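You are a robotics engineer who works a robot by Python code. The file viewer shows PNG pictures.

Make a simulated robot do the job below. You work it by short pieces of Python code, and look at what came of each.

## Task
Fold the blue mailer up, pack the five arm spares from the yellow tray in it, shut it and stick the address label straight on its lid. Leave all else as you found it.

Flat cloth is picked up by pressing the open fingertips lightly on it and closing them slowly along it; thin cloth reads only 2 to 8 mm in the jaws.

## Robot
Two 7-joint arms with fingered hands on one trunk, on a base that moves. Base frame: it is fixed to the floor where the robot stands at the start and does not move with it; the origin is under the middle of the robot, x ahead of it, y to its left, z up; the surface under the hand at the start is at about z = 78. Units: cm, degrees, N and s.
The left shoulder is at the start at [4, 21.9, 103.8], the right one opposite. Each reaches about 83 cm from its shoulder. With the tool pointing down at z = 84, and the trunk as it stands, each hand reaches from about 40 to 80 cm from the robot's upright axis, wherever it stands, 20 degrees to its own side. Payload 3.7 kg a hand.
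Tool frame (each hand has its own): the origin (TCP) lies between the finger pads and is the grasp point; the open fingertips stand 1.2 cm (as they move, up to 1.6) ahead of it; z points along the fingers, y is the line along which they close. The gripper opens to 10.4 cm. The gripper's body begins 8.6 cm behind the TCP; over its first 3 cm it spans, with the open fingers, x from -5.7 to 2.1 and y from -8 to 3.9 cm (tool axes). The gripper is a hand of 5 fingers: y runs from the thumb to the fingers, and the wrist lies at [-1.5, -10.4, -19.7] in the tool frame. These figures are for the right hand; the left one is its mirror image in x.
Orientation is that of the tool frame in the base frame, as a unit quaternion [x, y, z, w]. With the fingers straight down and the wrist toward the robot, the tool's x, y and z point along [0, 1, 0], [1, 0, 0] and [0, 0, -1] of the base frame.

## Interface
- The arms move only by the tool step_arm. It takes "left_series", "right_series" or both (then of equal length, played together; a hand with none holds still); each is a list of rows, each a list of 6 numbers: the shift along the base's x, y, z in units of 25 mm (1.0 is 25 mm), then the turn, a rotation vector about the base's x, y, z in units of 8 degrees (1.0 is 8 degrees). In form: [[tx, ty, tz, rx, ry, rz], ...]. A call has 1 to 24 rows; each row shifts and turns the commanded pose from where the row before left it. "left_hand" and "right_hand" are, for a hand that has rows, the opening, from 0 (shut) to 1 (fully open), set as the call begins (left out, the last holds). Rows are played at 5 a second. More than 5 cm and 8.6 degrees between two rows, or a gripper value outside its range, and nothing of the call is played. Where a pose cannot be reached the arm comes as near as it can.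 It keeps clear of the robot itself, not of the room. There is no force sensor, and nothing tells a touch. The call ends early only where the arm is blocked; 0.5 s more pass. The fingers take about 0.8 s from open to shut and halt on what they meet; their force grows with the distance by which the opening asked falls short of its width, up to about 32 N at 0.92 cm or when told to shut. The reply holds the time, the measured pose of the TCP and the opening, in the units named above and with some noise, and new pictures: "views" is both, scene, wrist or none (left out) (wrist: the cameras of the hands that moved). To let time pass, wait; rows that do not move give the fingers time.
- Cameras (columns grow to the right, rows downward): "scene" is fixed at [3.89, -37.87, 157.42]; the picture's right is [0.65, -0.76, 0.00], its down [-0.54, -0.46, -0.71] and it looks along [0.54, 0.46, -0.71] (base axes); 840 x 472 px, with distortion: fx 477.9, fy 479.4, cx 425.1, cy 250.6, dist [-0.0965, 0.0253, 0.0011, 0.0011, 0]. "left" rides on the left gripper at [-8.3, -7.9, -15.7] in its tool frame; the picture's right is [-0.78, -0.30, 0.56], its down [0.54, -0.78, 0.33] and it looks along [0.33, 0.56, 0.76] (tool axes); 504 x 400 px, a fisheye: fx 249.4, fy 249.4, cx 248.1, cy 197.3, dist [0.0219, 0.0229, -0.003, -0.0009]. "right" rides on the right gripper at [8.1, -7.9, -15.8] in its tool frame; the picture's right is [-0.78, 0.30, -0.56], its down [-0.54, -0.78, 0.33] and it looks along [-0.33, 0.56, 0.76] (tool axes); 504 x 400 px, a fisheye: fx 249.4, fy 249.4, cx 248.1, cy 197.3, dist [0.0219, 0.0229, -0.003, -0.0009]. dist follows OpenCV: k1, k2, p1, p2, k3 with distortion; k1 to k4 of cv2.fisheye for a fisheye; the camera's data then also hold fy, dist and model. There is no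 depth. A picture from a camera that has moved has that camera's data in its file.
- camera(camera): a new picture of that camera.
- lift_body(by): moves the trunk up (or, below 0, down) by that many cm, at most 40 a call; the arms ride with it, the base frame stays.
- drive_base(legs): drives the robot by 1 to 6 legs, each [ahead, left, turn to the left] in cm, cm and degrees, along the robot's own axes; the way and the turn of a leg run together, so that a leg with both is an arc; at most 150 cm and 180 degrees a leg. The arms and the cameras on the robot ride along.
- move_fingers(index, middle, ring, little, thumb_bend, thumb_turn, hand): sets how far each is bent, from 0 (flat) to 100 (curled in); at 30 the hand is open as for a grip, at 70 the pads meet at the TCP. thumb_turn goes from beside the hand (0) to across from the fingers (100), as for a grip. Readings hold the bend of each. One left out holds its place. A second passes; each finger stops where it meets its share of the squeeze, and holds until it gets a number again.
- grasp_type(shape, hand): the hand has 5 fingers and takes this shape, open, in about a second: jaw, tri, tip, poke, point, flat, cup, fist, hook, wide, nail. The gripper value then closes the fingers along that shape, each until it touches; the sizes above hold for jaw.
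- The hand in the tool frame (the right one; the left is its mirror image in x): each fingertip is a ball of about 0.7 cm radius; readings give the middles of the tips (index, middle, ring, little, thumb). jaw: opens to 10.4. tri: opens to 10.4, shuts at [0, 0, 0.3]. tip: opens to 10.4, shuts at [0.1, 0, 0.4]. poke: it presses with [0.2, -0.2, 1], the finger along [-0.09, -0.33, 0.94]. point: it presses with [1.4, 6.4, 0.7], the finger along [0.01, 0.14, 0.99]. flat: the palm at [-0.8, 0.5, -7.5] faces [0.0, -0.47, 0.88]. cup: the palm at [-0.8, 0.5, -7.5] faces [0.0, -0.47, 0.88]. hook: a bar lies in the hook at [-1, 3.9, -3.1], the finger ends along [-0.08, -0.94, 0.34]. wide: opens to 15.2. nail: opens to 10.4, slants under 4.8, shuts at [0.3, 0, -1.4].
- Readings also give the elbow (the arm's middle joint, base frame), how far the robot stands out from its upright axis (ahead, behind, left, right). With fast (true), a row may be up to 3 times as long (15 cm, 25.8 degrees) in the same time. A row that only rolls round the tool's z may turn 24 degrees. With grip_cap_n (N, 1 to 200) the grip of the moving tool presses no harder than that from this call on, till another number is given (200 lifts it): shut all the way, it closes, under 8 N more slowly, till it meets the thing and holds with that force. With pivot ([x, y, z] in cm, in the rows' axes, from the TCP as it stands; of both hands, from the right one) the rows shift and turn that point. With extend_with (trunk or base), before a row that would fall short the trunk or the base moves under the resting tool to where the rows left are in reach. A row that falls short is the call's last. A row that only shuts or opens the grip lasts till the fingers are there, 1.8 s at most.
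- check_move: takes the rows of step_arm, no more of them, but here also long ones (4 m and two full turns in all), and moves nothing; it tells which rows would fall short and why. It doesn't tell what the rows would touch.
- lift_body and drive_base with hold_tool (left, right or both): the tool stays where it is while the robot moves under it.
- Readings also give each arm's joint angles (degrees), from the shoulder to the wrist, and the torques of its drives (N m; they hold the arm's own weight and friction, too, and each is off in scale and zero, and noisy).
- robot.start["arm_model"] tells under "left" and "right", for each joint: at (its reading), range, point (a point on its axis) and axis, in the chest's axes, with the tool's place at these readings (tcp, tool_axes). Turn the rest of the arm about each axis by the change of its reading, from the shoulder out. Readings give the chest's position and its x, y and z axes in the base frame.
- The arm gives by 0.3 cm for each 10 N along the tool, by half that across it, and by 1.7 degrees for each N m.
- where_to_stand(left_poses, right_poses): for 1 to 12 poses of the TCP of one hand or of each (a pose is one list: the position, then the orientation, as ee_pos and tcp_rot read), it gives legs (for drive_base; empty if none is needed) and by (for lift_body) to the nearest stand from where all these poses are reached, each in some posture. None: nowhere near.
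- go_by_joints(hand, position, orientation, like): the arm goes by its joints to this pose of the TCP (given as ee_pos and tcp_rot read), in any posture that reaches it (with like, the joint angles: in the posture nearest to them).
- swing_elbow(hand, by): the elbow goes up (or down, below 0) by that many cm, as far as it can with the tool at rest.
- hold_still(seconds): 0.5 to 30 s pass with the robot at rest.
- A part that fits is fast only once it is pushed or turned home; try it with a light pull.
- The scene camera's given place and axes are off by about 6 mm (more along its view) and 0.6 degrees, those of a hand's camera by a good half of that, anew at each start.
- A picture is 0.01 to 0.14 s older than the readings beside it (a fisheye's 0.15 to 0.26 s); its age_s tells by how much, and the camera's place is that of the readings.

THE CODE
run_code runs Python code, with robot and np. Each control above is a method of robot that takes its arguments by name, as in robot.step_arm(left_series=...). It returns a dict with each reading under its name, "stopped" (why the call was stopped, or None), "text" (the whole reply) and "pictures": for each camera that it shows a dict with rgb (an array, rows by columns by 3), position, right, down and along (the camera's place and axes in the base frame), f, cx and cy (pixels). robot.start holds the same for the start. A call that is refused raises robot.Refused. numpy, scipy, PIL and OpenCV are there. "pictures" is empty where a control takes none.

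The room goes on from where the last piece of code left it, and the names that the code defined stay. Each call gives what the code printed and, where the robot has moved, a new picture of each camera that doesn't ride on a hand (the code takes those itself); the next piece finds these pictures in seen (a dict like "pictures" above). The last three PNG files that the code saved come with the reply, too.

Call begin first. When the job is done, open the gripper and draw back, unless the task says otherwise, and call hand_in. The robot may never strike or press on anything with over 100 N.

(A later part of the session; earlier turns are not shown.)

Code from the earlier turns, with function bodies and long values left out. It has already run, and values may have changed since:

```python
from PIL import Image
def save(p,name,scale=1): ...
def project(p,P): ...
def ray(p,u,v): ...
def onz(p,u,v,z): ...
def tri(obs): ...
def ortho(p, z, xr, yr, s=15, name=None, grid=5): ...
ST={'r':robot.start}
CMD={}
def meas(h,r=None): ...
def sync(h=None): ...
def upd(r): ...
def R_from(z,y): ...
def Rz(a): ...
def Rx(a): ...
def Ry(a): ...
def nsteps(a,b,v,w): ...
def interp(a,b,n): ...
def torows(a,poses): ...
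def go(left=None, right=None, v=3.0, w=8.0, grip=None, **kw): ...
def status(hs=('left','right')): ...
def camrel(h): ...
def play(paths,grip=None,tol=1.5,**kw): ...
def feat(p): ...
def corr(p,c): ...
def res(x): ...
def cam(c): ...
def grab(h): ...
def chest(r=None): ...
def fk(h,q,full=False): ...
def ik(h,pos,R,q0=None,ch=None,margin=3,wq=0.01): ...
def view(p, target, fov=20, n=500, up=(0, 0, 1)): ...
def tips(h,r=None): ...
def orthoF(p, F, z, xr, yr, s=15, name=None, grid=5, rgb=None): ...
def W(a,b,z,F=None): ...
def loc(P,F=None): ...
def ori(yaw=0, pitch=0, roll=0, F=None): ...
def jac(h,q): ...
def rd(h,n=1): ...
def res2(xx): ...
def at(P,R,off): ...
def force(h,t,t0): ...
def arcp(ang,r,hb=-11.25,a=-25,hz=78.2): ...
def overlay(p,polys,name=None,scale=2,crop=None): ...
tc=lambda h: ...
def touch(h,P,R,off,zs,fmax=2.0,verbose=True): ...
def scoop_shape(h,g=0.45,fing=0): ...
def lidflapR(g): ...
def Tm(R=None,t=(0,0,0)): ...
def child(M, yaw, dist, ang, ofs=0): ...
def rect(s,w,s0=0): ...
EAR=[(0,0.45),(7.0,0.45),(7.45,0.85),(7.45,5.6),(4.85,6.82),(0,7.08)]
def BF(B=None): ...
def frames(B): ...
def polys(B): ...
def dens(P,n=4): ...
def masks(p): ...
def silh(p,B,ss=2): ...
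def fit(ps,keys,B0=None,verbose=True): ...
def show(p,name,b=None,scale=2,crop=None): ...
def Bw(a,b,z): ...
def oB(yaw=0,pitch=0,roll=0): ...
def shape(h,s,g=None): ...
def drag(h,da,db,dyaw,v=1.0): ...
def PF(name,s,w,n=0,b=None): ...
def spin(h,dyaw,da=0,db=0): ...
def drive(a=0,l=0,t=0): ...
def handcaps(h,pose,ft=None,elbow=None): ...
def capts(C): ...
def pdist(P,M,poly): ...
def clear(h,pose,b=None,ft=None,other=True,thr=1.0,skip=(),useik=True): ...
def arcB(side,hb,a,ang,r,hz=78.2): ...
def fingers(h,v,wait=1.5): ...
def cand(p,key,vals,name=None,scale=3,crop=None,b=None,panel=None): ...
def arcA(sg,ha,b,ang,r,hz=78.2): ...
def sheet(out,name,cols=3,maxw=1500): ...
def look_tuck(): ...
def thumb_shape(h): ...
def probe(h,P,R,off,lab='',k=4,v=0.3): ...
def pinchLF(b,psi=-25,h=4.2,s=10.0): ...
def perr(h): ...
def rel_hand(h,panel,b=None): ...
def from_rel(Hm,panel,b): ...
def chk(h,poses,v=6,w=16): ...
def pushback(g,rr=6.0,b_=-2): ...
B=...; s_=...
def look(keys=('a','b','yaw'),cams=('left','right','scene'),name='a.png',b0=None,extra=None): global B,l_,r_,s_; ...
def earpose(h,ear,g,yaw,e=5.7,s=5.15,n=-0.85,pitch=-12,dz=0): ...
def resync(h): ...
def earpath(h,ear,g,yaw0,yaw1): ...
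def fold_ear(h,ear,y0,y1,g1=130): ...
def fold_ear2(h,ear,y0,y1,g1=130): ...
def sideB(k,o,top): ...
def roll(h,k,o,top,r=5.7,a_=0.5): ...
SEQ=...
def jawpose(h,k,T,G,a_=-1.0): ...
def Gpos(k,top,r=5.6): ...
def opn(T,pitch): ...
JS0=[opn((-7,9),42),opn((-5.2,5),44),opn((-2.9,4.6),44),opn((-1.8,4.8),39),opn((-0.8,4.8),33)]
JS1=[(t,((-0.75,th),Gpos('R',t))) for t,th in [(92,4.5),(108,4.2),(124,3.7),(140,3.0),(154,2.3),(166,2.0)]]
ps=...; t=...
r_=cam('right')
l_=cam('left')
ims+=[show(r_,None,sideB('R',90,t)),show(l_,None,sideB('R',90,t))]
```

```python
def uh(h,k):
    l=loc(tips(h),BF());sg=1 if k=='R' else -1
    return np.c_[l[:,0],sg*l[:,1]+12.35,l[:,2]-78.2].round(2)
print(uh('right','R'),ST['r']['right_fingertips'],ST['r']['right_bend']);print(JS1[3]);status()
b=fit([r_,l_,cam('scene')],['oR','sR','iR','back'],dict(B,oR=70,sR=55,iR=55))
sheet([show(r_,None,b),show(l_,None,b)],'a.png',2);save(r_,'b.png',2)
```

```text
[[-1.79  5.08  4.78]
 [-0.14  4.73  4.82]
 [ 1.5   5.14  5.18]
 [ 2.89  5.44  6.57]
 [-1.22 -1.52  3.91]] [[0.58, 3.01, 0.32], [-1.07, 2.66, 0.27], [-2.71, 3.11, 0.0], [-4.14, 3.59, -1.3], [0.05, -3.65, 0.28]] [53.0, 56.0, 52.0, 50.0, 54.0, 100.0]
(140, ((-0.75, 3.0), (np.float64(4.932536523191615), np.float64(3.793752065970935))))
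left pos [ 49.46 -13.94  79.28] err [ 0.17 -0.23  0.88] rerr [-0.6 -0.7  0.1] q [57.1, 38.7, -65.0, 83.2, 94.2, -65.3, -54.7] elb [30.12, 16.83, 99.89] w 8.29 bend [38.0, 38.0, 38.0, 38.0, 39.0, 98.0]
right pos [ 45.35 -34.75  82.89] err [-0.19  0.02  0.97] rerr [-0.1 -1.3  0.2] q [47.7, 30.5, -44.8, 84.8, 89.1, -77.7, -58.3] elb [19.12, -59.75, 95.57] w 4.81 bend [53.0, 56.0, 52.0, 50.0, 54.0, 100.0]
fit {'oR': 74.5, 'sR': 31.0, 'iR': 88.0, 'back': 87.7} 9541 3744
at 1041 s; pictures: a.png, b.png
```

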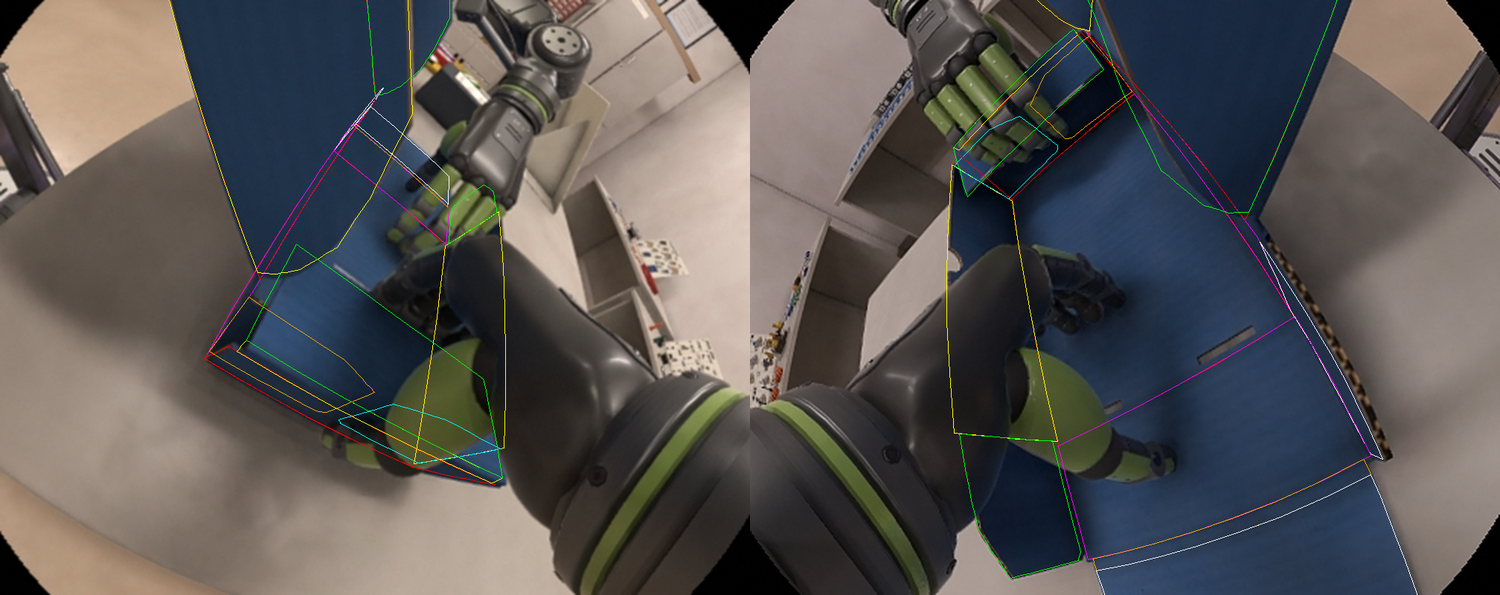

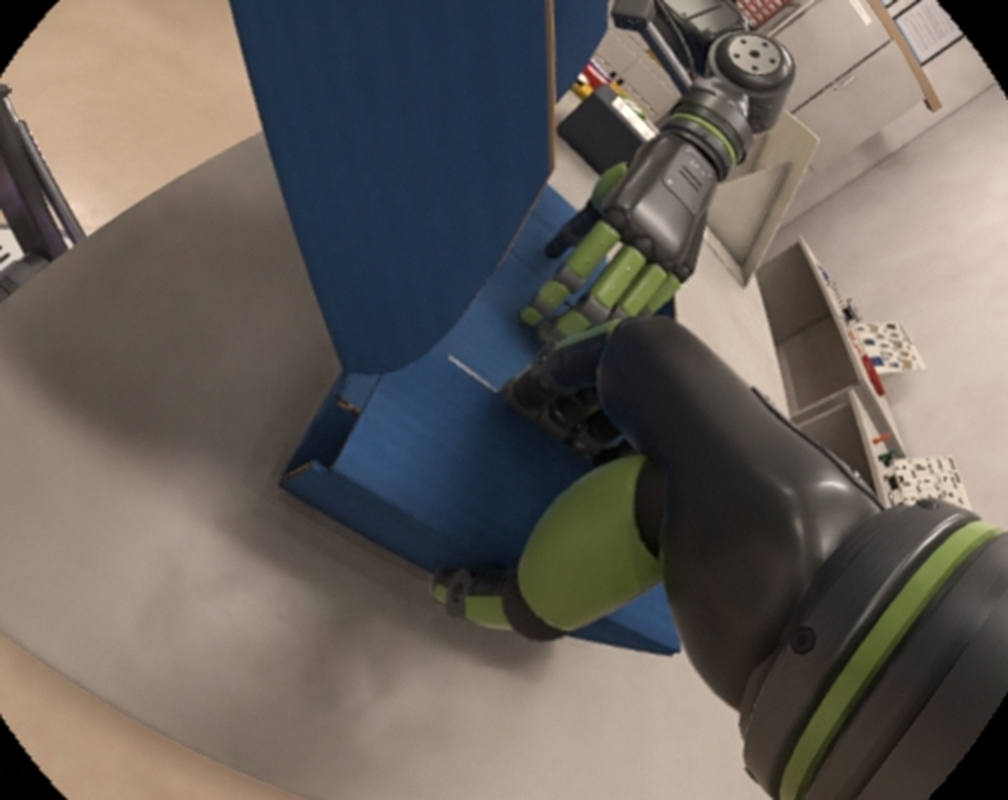

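```python
ps,g=jawpose('right','R',*JS1[2][1])
go(right=[ps,ps,ps],grip={'right':0.62},v=0.5)
ps,g=jawpose('right','R',*JS0[3])
go(right=[ps,ps,ps],grip={'right':1.0},v=0.8,w=4)
go(right=jawpose('right','R',*JS0[1])[0],v=1,w=4)
print(perr('right'))
look(('a','b','yaw','oR','iR','back','front'),b0=dict(B,oR=62,sR=40,iR=55))
```

```text
[-0.29 -0.    0.28]
fit {'a': -16.16, 'b': -20.04, 'yaw': 3.61, 'oR': 65.9, 'iR': 95.5, 'back': 85.9, 'front': 94.6} 9794 3591
at 1047 s; pictures: scene, a.png
```

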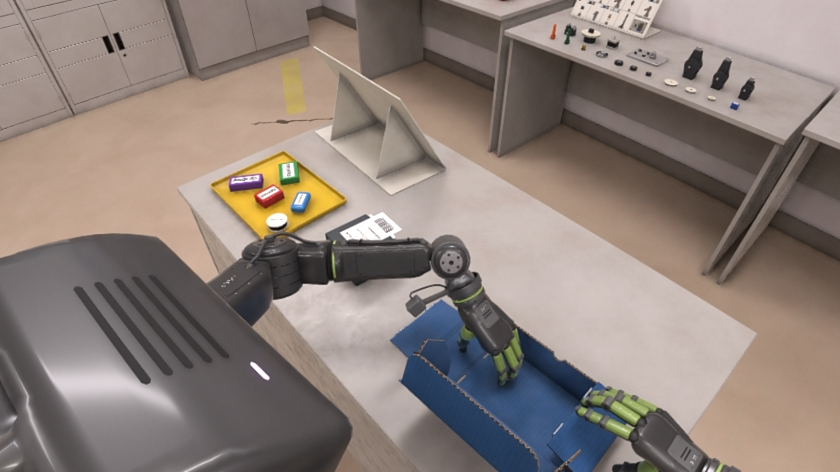

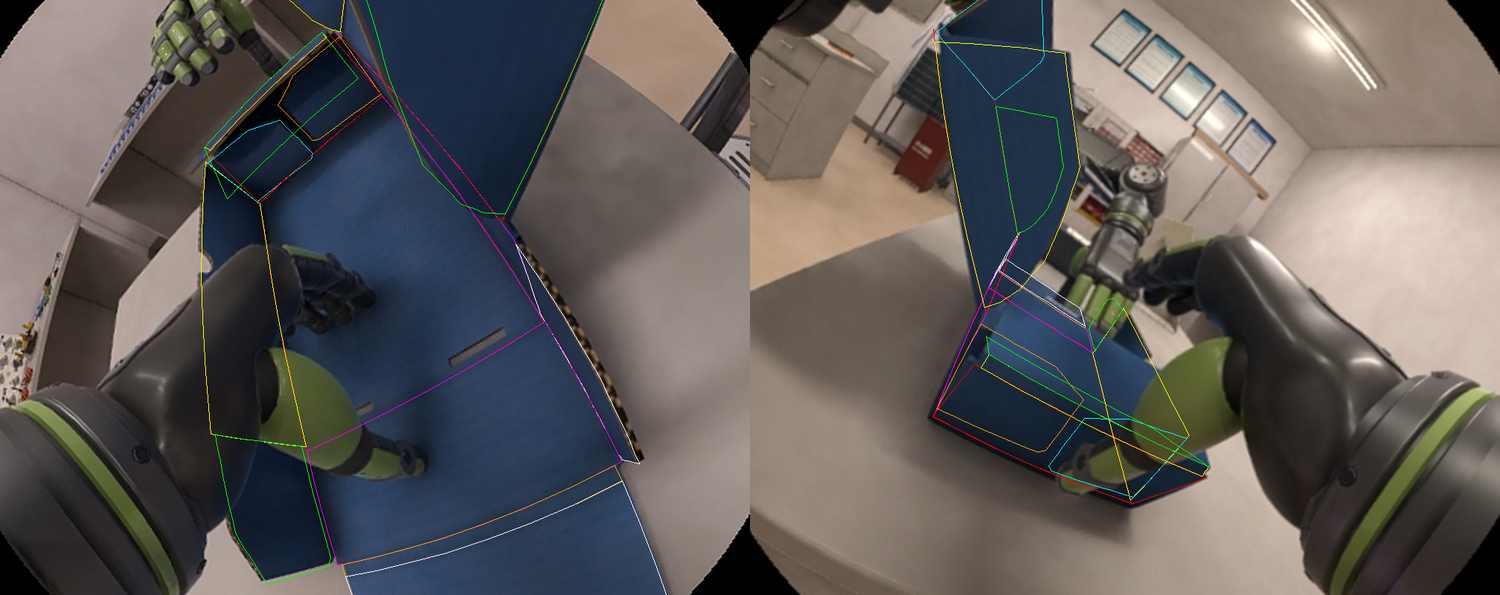

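```python
B.update(a=-16.35,b=-20.3,yaw=3.2,oR=66,sR=44,iR=48,front=89,back=86)
go(right=[jawpose('right','R',*opn(T,p_))[0] for T,p_ in [((-3.3,5.3),42),((-2,5.7),37),((-1.0,5.8),32)]],v=0.8,w=3);print(perr('right'),uh('right','R')[[0,1,4],1:].ravel())
ims=[]
def jstep(h,k,T,G,img=True):
    ps,g=jawpose(h,k,T,G)
    go(**{h:[ps,ps,ps]},grip={h:g},v=0.6,w=3);e=perr(h)
    print(np.round(T,1),np.round(G,1),'g',round(g*10.4,1),ST['r'][h+'_grip_width'],'err',e,'tips',uh(h,k)[[0,1,4],1:].ravel())
    if img: ims.append(view(cam(h),Bw(-3,(-1 if k=='R' else 1)*10.5,83.5),60))
    return e
ims.append(view(cam('right'),Bw(-3,-10.5,83.5),60))
for T,G in [((-1.0,5.8),(7.6,11.3)),((-1.0,5.8),(6.3,10.4)),((-1.0,5.8),(5.3,9.3)),((-1.0,5.8),Gpos('R',95,4.5)),((-1.0,5.8),Gpos('R',110,4.5))]:
    jstep('right','R',T,G)
sheet(ims,'a.png',3)
```

```text
[-0.29  0.02  0.22] [ 9.11 12.31  9.1  12.24 -1.05  6.19]
[-1.   5.8] [ 7.6 11.3] g 8.8 8.73 err [-0.37  0.06  0.4 ] tips [ 7.7  11.57  7.65 11.7  -1.1   6.21]
[-1.   5.8] [ 6.3 10.4] g 7.2 7.18 err [-0.24 -0.01  0.18] tips [ 6.28 10.49  6.22 10.53 -1.33  5.88]
[-1.   5.8] [5.3 9.3] g 5.8 5.82 err [-0.35 -0.    0.22] tips [ 5.37  9.42  5.3   9.42 -1.1   6.05]
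[-1.   5.8] [5.1 8.2] g 5.1 5.26 err [-0.28  0.01  0.21] tips [ 5.12  8.36  5.12  8.43 -1.28  5.84]
[-1.   5.8] [5.1 7. ] g 4.8 4.87 err [-0.41 -0.04  0.24] tips [ 5.04  7.15  5.06  7.3  -1.13  6.11]
at 1064 s; pictures: scene, a.png
```

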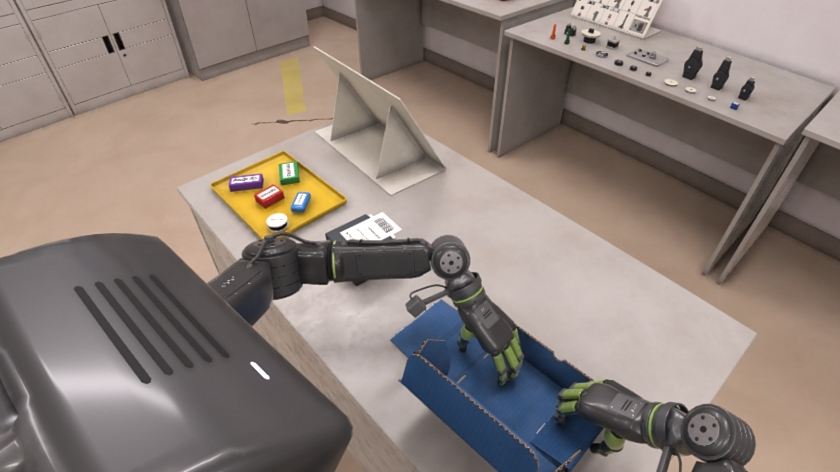

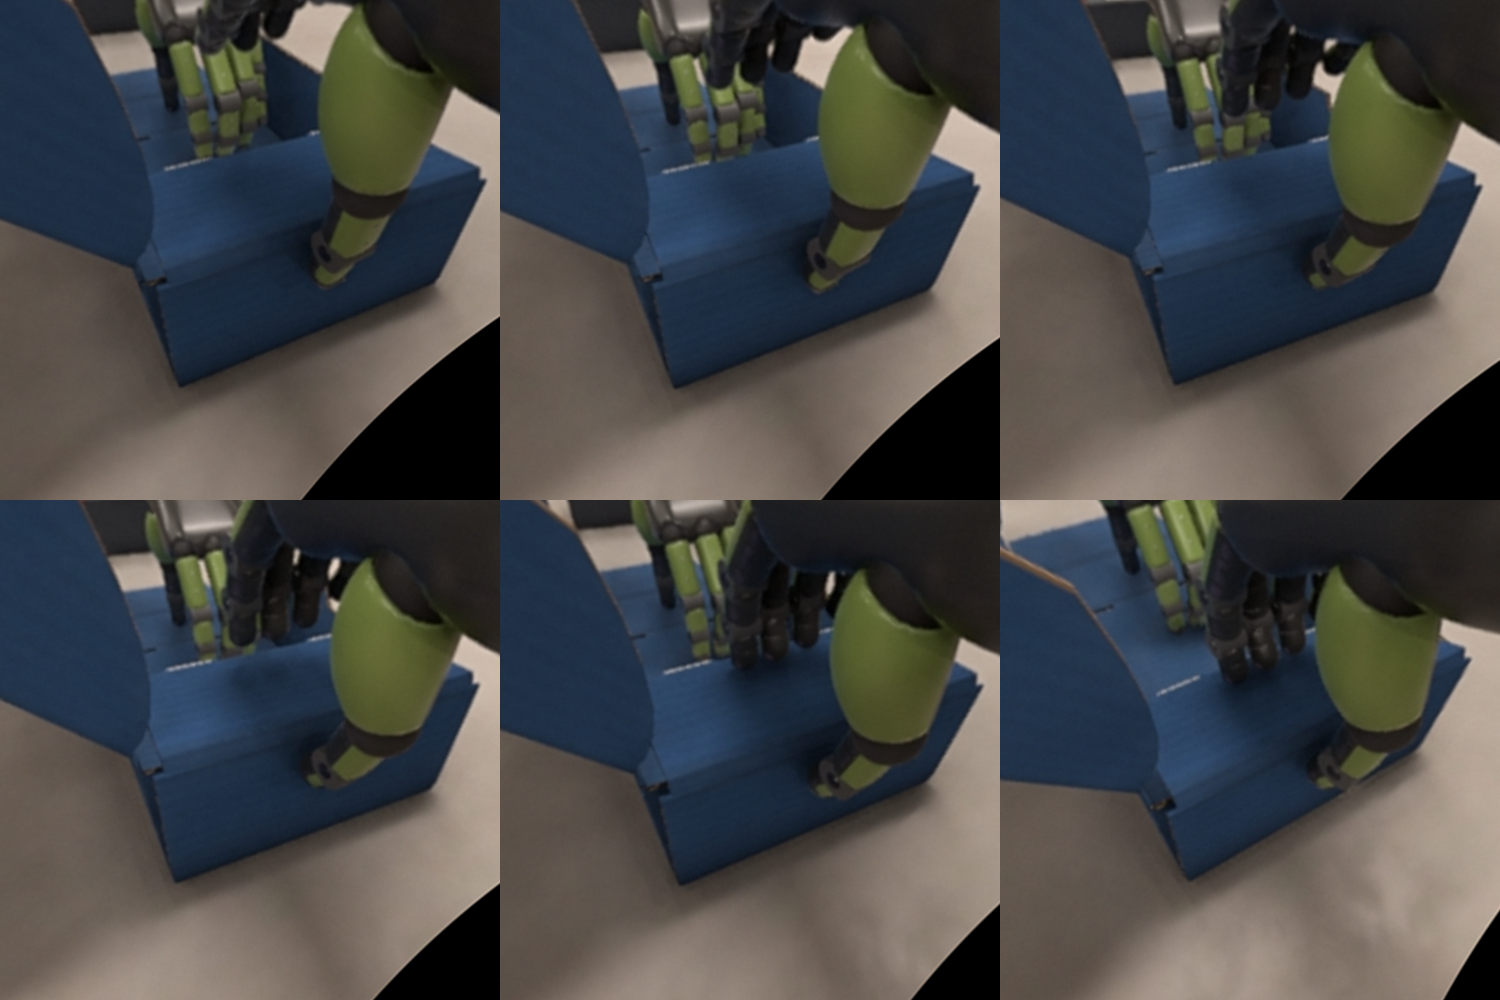

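```python
ims=[]
for T,G in [((-0.6,5.7),Gpos('R',112,4.6)),((-0.6,5.6),Gpos('R',124,4.6)),((-0.6,5.2),Gpos('R',136,4.7)),((-0.6,4.7),Gpos('R',147,4.8)),((-0.6,4.2),Gpos('R',157,4.9))]:
    e=jstep('right','R',T,G)
    if e[2]>0.75: break
ims.append(view(cam('left'),Bw(-2,-10.5,82),45))
sheet(ims,'a.png',3)
```

```text
[-0.6  5.7] [5.2 6.8] g 4.4 4.26 err [-0.13 -0.03  0.3 ] tips [ 5.07  6.98  5.14  6.92 -0.73  6.05]
[-0.6  5.6] [4.9 5.8] g 4.1 4.05 err [-0.34  0.06  0.32] tips [ 4.87  5.97  5.08  6.02 -0.75  5.92]
[-0.6  5.2] [4.6 4.8] g 3.7 3.66 err [-0.21 -0.02  0.38] tips [ 4.44  5.13  4.48  5.13 -0.85  5.58]
[-0.6  4.7] [4.  3.9] g 3.2 3.28 err [-0.2   0.01  0.4 ] tips [ 3.9   4.27  3.93  4.34 -0.79  5.14]
[-0.6  4.2] [3.4 3.3] g 2.6 2.74 err [-0.26  0.05  0.27] tips [ 3.35  3.45  3.46  3.45 -0.74  4.46]
at 1076 s; pictures: scene, a.png
```

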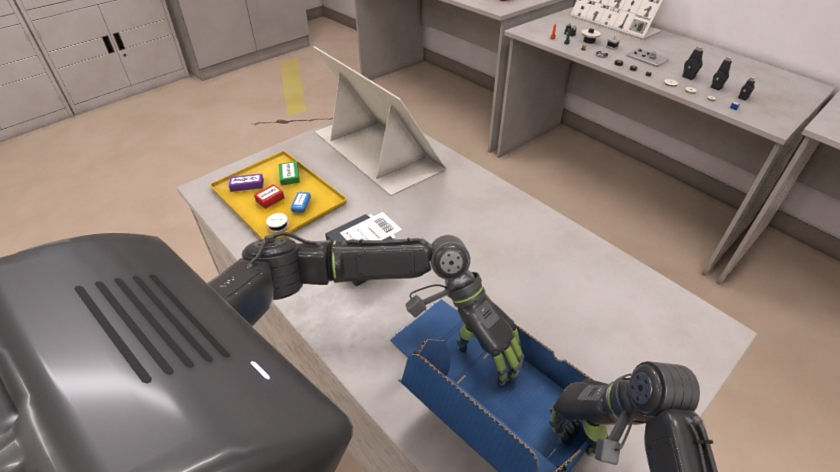

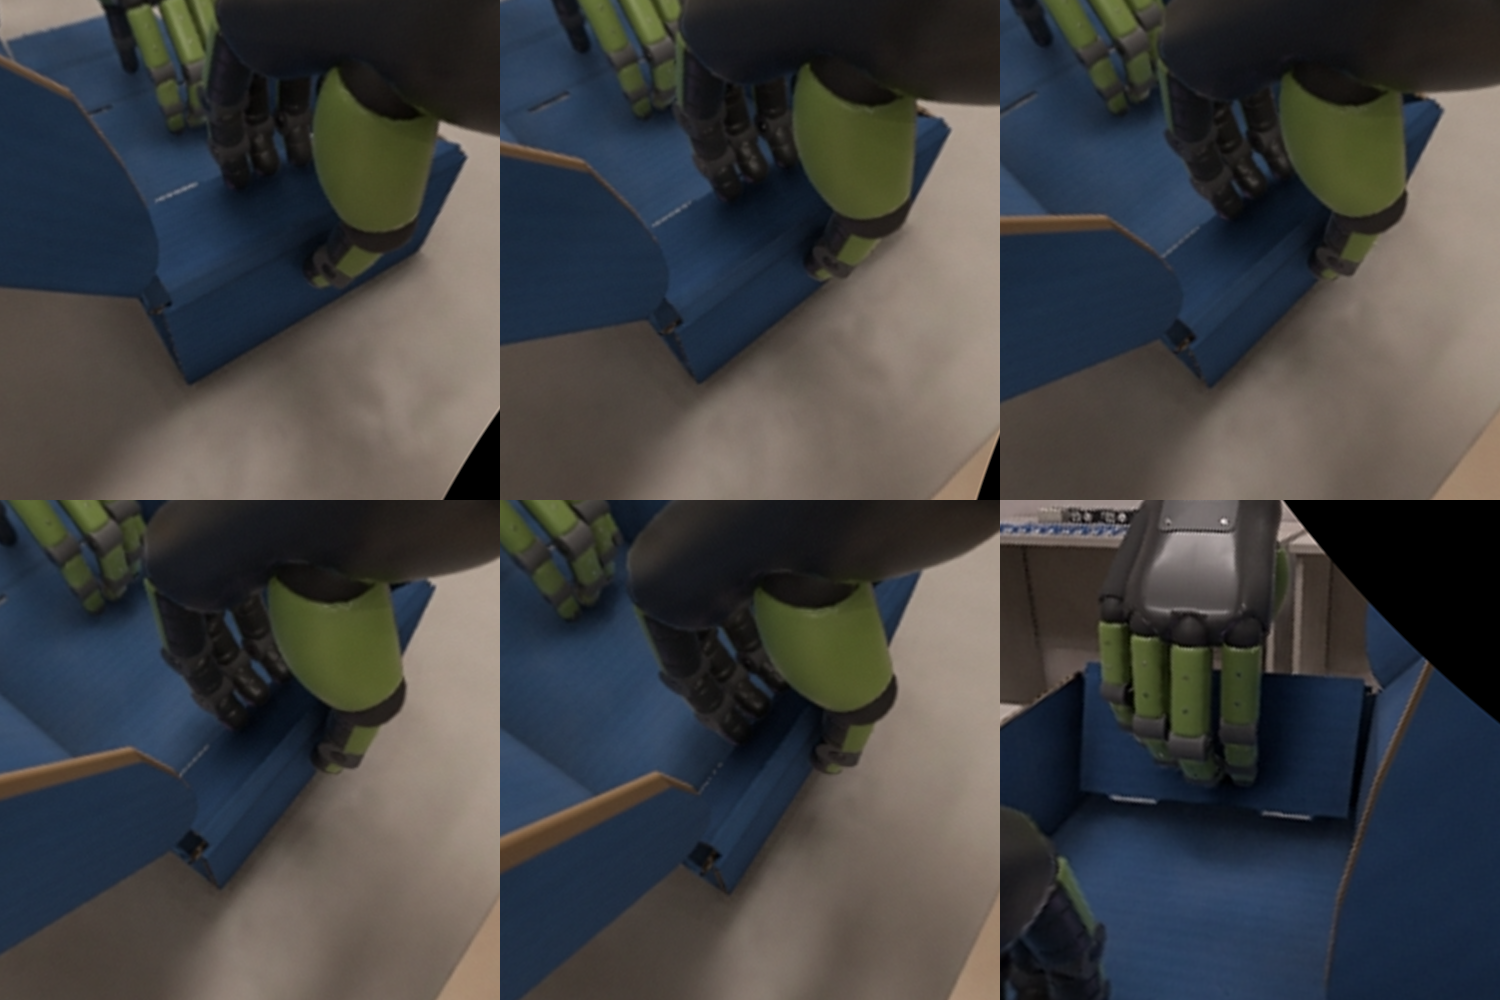

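```python
print(B)
status()
```

```text
{'a': -16.35, 'b': -20.3, 'yaw': 3.2, 'front': 89, 'back': 86, 'lid': -41.5, 'tuck': 60.0, 'lfL': 80, 'lfR': 80, 'efL': 0, 'efR': 90, 'ebL': 0, 'ebR': 90, 'oL': 0, 'sL': 0, 'iL': 0, 'oR': 66, 'sR': 44, 'iR': 48}
left pos [ 49.44 -14.08  79.49] err [ 0.15 -0.37  1.09] rerr [-0.9 -0.5  0.1] q [56.9, 38.7, -64.9, 83.2, 94.5, -65.1, -54.9] elb [30.36, 16.98, 100.0] w 8.29 bend [38.0, 38.0, 38.0, 38.0, 39.0, 98.0]
right pos [ 45.3  -35.24  82.52] err [-0.25  0.05  0.27] rerr [0.2 0.  0.2] q [57.1, 26.3, -56.5, 85.9, 75.8, -86.3, -44.7] elb [23.12, -57.83, 98.61] w 2.74 bend [60.0, 60.0, 63.0, 63.0, 59.0, 100.0]
at 1076 s; pictures: none, as the robot has not moved
```

```python
ims=[]
l_=cam('left');ims.append(view(l_,Bw(-2,-10.5,82),45))
print(Gpos('R',157,4.9),Gpos('R',168,5.1),Gpos('R',180,5.1))
jstep('right','R',(-0.6,3.6),Gpos('R',166,5.0))
l_=cam('left');ims.append(view(l_,Bw(-2,-10.5,82),45))
sheet(ims,'a.png',3)
```

```text
(np.float64(3.404340037894066), np.float64(3.2594516942571516)) (np.float64(2.6083220772984976), np.float64(2.560331170178884)) (np.float64(1.5700000000000038), np.float64(2.200000000000003))
[-0.6  3.6] [2.7 2.7] g 2.0 2.06 err [-0.37 -0.03  0.35] tips [ 2.48  3.07  2.56  3.09 -0.59  3.97]
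at 1078 s; pictures: scene, a.png
```

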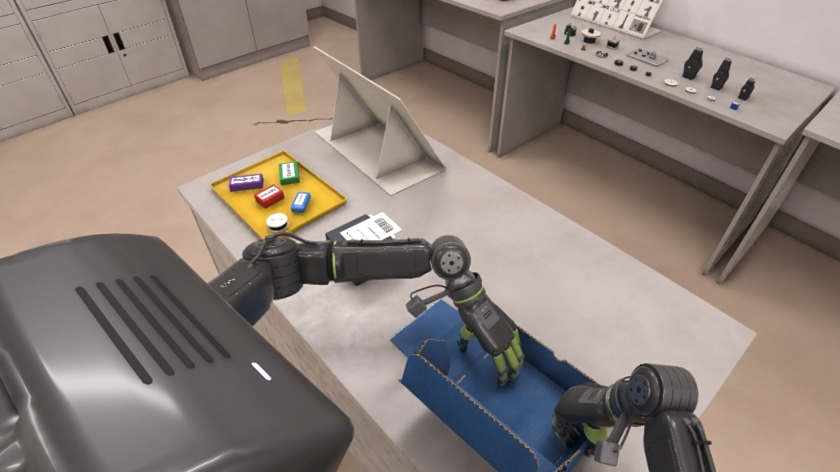

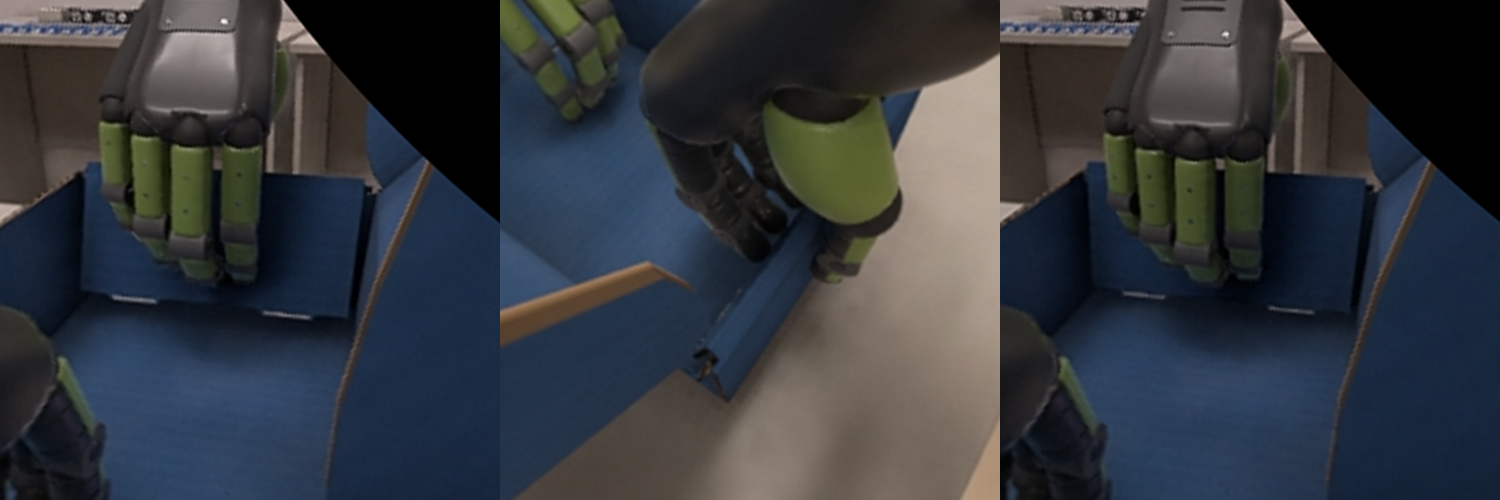

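```python
ims=[]
jstep('right','R',(-0.6,3.0),Gpos('R',173,5.0),img=False)
l_=cam('left');ims.append(view(l_,Bw(-1,-11.5,80),35))
jstep('right','R',(-0.6,2.6),Gpos('R',180,5.0),img=False)
l_=cam('left');ims.append(view(l_,Bw(-1,-11.5,80),35))
ims.append(view(cam('right'),Bw(-3,-10.5,83.5),60))
sheet(ims,'a.png',3)
```

```text
[-0.6  3. ] [2.2 2.5] g 1.3 1.53 err [-0.14 -0.02  0.31] tips [ 1.86  2.82  1.84  2.95 -0.59  3.38]
[-0.6  2.6] [1.6 2.3] g 0.7 1.09 err [-0.12 -0.16  0.51] tips [ 1.27  2.81  1.33  2.93 -0.66  3.28]
at 1083 s; pictures: scene, a.png
```

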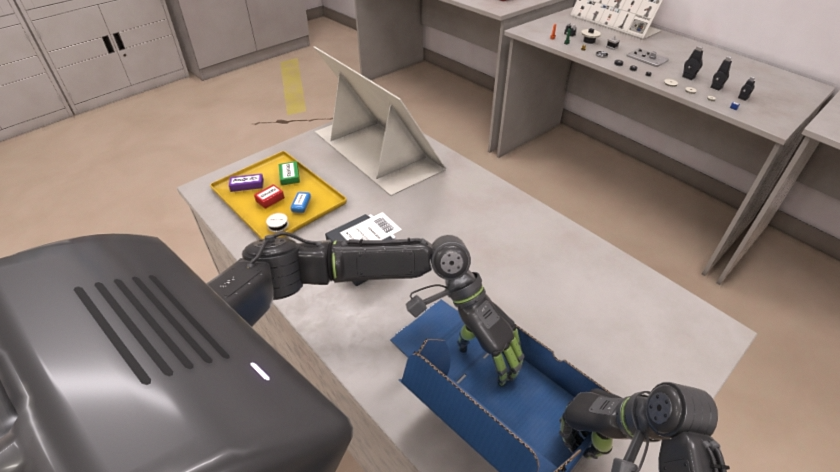

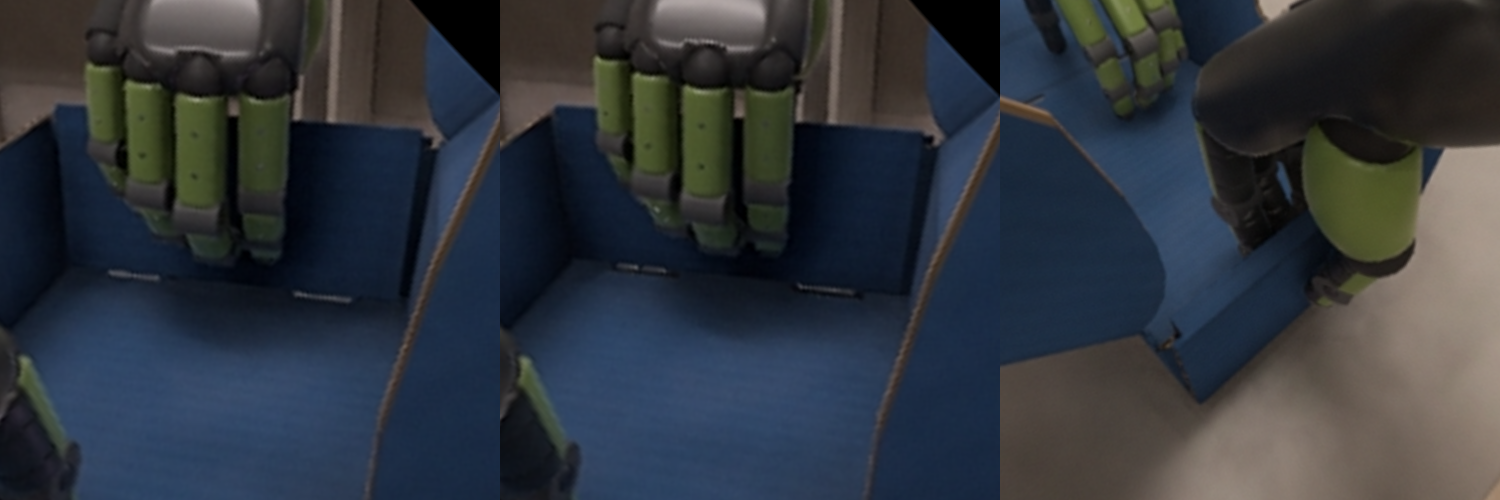

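```python
ims=[]
l_=cam('left');ims.append(view(l_,Bw(-1,-11.7,78.6),26,700))
go(right=[(None,None)]*5,grip={'right':0.0})
print(ST['r']['right_grip_width'],perr('right'),uh('right','R'))
l_=cam('left');ims.append(view(l_,Bw(-1,-11.7,78.6),26,700))
sheet(ims,'a.png',2)
```

```text
0.6 [-0.16 -0.17  0.54] [[-1.95  1.19  2.99]
 [-0.04  1.3   2.87]
 [ 1.57  1.25  3.35]
 [ 3.09  1.39  4.4 ]
 [-1.2  -0.59  3.25]]
at 1085 s; pictures: scene, a.png
```

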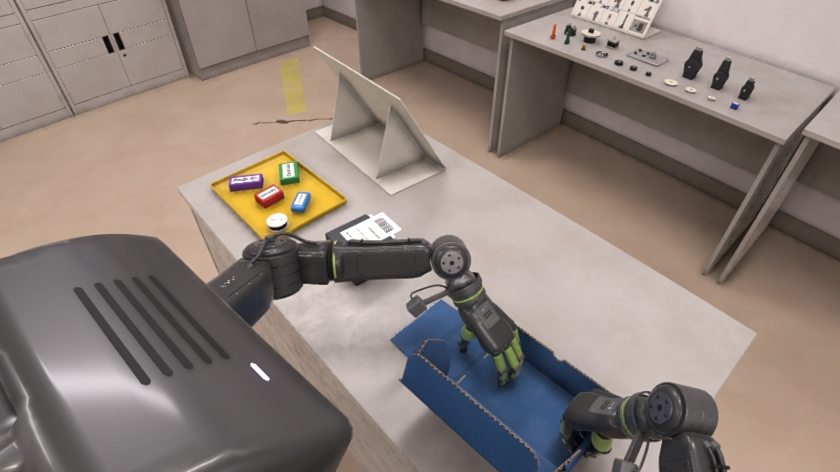

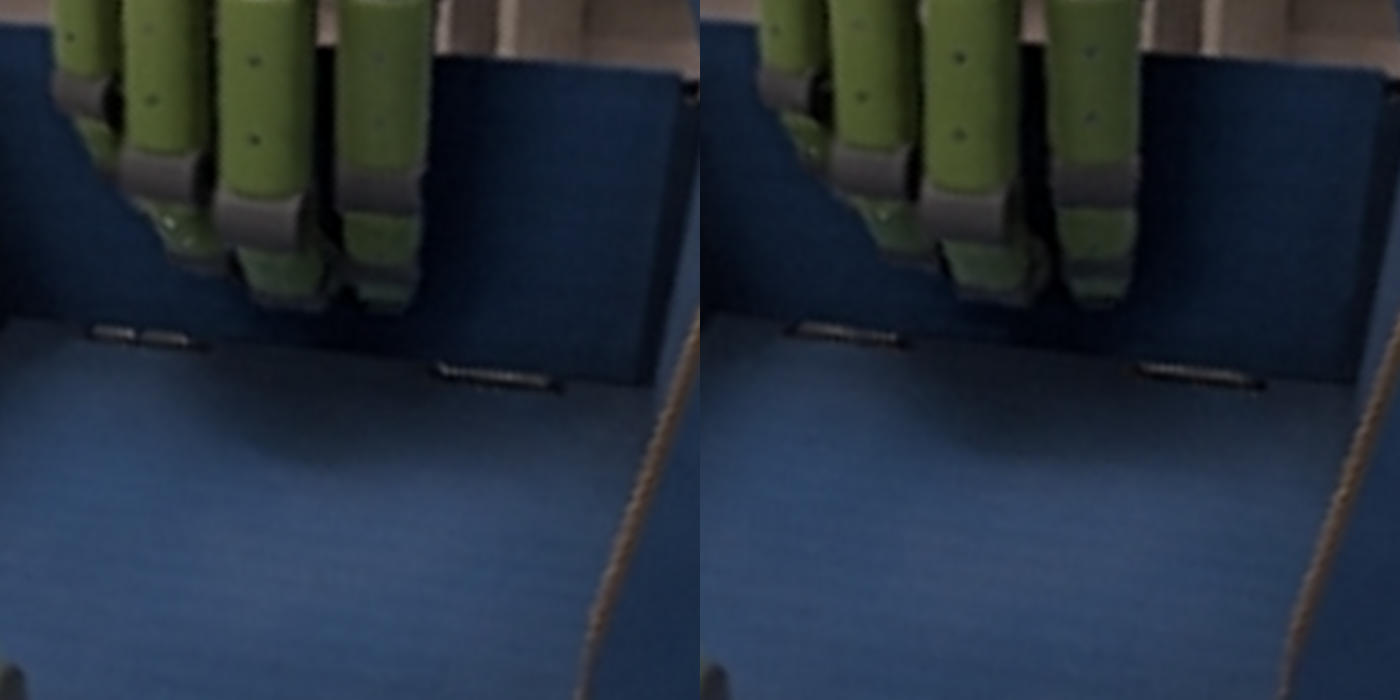

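```python
ims=[]
for g in (0.12,0.3):
    go(right=[(None,None)]*5,grip={'right':g})
    print(ST['r']['right_grip_width'],perr('right'),uh('right','R')[[0,1,4]])
    l_=cam('left');ims.append(view(l_,Bw(-1,-11.7,79.6),30,700))
sheet(ims,'a.png',2)
```

```text
1.25 [-0.29  0.01  0.28] [[-1.86  1.66  2.55]
 [-0.13  1.8   2.56]
 [-1.29 -0.72  3.03]]
3.05 [-0.29  0.06  0.26] [[-1.84  2.72  2.32]
 [-0.19  2.72  2.29]
 [-1.23 -1.71  3.06]]
at 1092 s; pictures: scene, a.png
```

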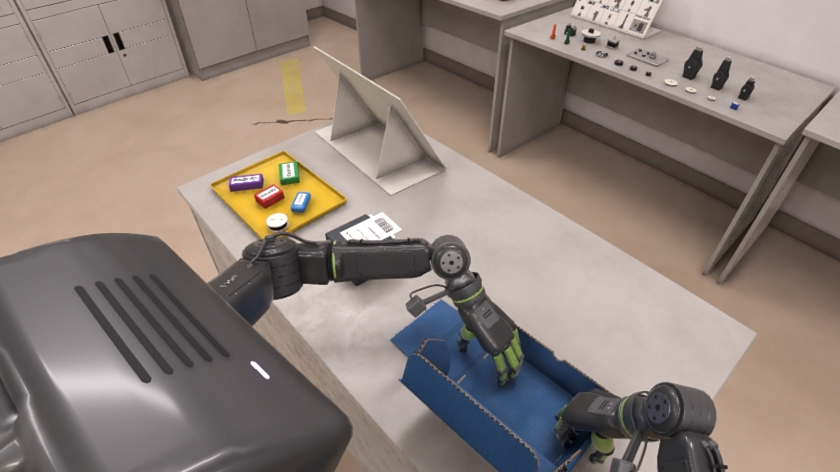

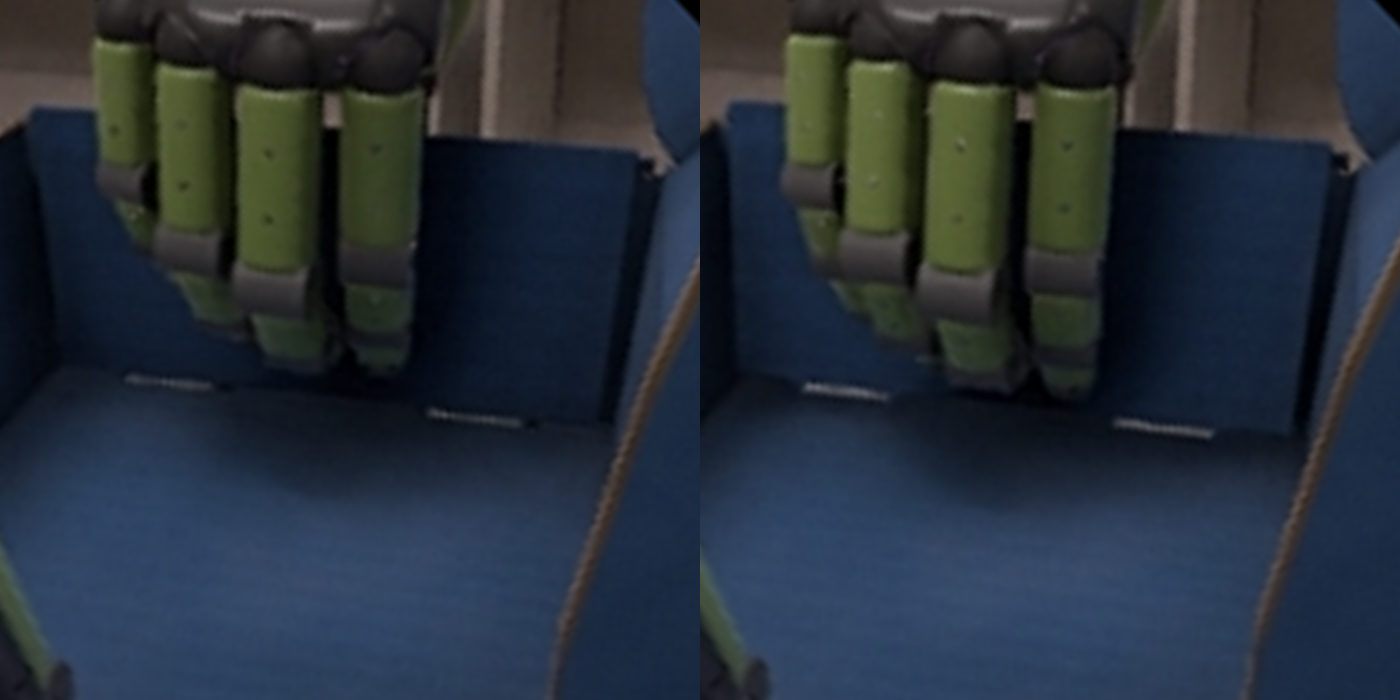

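```python
ims=[]
r_=cam('right');ims.append(view(r_,Bw(-7.6,-12,84.5),22,520))
go(right=[(None,None)]*6,grip={'right':0.0})
print(ST['r']['right_grip_width'],perr('right'),uh('right','R')[[0,1,4]])
r_=cam('right');ims.append(view(r_,Bw(-7.6,-12,84.5),22,520))
l_=cam('left');ims.append(view(l_,Bw(-4.1,-11.7,78.6),14,520))
sheet(ims,'a.png',3)
b0=sideB('R',90,180)
save(overlay(l_,b0),'b.png') if False else None
```

```text
1.35 [-0.22 -0.5   0.04] [[-1.95  1.35  2.44]
 [-0.23  1.44  2.54]
 [-1.33 -0.4   2.81]]
at 1095 s; pictures: scene, a.png
```

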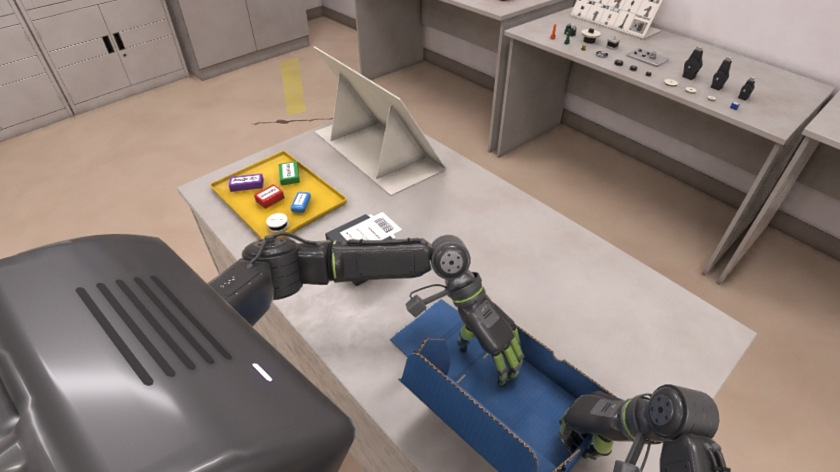

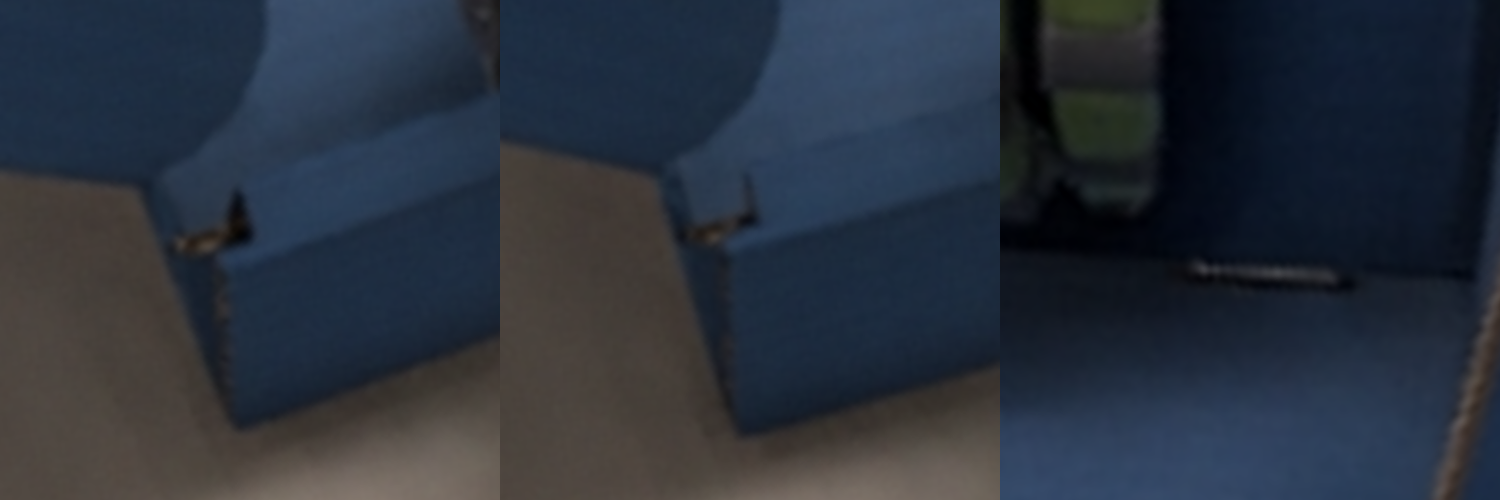

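```python
ims=[]
p0,R0=CMD['right']
for dz in (0.4,0.8,1.2):
    go(right=[(p0-[0,0,dz],R0)]*3,v=0.5)
    print(dz,ST['r']['right_grip_width'],perr('right'),uh('right','R')[[0,1,4]].ravel())
    l_=cam('left');ims.append(view(l_,Bw(-1,-11.7,78.8),24,520))
sheet(ims,'a.png',3)
```

```text
0.4 1.32 [-0.27 -0.55  0.44] [-1.93  1.28  2.34 -0.19  1.29  2.53 -1.22 -0.59  2.83]
0.8 1.32 [-0.28 -0.51  0.79] [-1.92  1.2   2.39 -0.18  1.32  2.48 -1.22 -0.56  2.78]
1.2 1.35 [-0.27 -0.43  1.02] [-1.76  1.25  2.22 -0.16  1.4   2.32 -1.2  -0.48  2.61]
at 1102 s; pictures: scene, a.png
```

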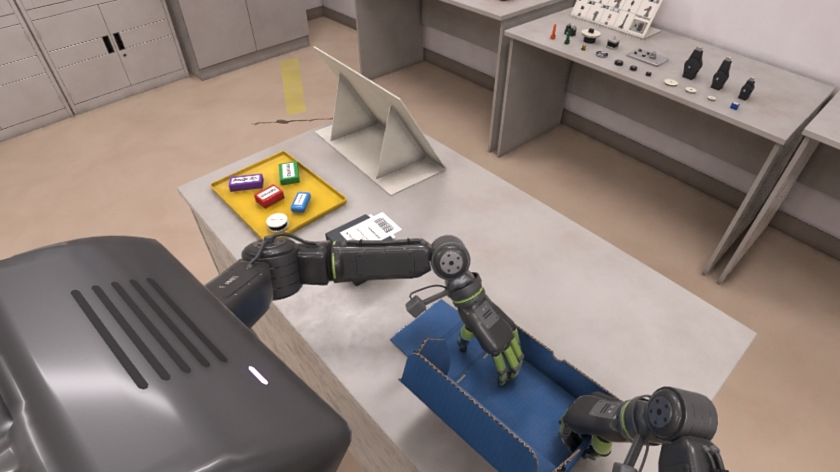

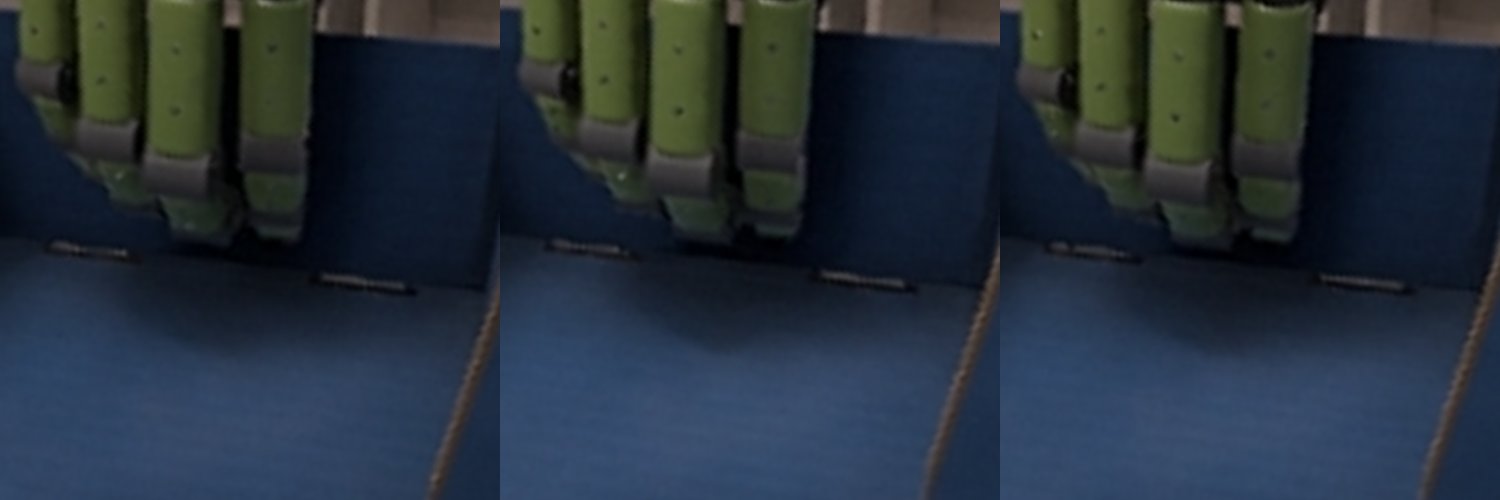

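```python
ims=[]
for g in (0.1,0.2,0.35):
    go(right=[(None,None)]*5,grip={'right':g})
    print(ST['r']['right_grip_width'],perr('right'),uh('right','R')[[0,1,4]].ravel())
    l_=cam('left');ims.append(view(l_,Bw(-1,-11.7,78.8),24,520))
sheet(ims,'a.png',3)
```

```text
1.45 [-0.12 -0.32  0.67] [-1.74  1.45  1.9   0.06  1.7   1.83 -1.25 -0.5   2.14]
1.8 [-0.22  0.07  0.24] [-1.89  1.85  1.45 -0.09  1.89  1.39 -1.2  -0.49  1.76]
3.82 [-0.23  0.01  0.17] [-1.81  3.01  0.88 -0.08  3.03  0.99 -1.28 -2.11  1.72]
at 1110 s; pictures: scene, a.png
```

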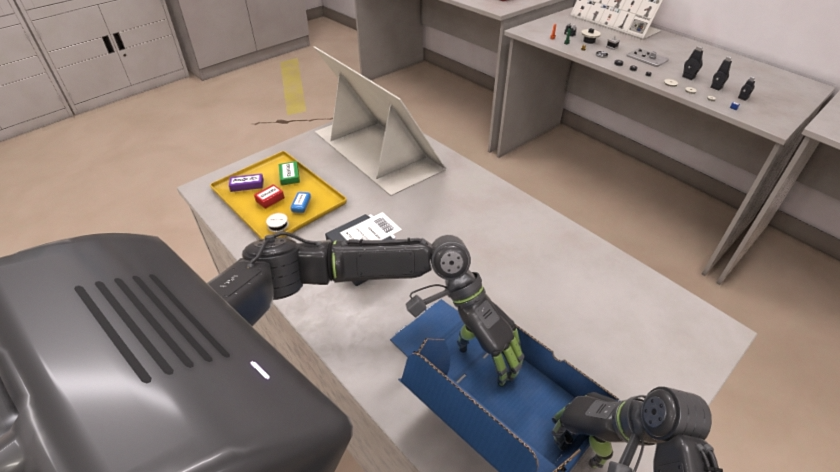

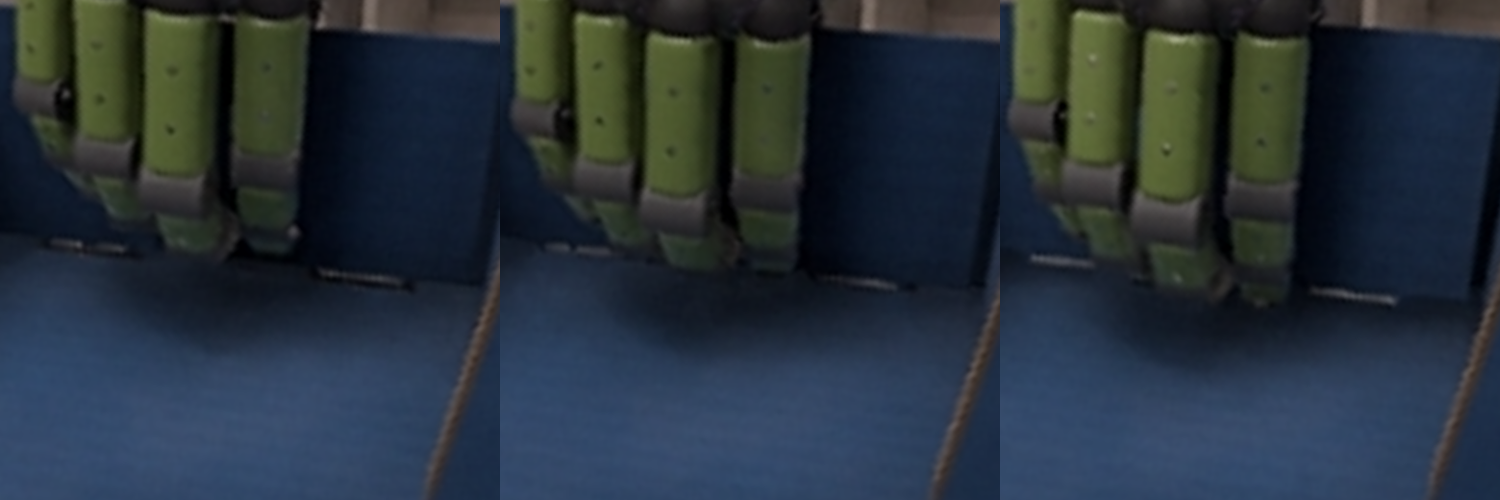

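```python
p0,R0=CMD['right']
go(right=(p0+[0,0,0.9],R0),v=0.5)
go(right=[(None,None)]*5,grip={'right':0.09})
print(ST['r']['right_grip_width'],perr('right'),uh('right','R')[[0,1,4]].ravel())
l_=cam('left');r_=cam('right');s_=cam('scene')
B.update(oR=90,sR=90,iR=90)
sheet([Image.fromarray(view(r_,Bw(-4,11.7,78.3),14,520)),Image.fromarray(view(s_,Bw(-3,11.7,78.3),7,520)),Image.fromarray(view(l_,Bw(-4,11.7,78.3),35,520))],'a.png',3)
show(l_,'b.png',None,5,(120,40,420,260))
show(r_,'c.png',None,4,(60,120,420,400))
print(EAR)
```

```text
1.43 [-0.2  -0.22  0.23] [-1.72  1.32  2.41 -0.11  1.43  2.25 -1.33 -0.57  2.8 ]
[(0, 0.45), (7.0, 0.45), (7.45, 0.85), (7.45, 5.6), (4.85, 6.82), (0, 7.08)]
at 1114 s; pictures: scene, a.png, b.png, c.png
```

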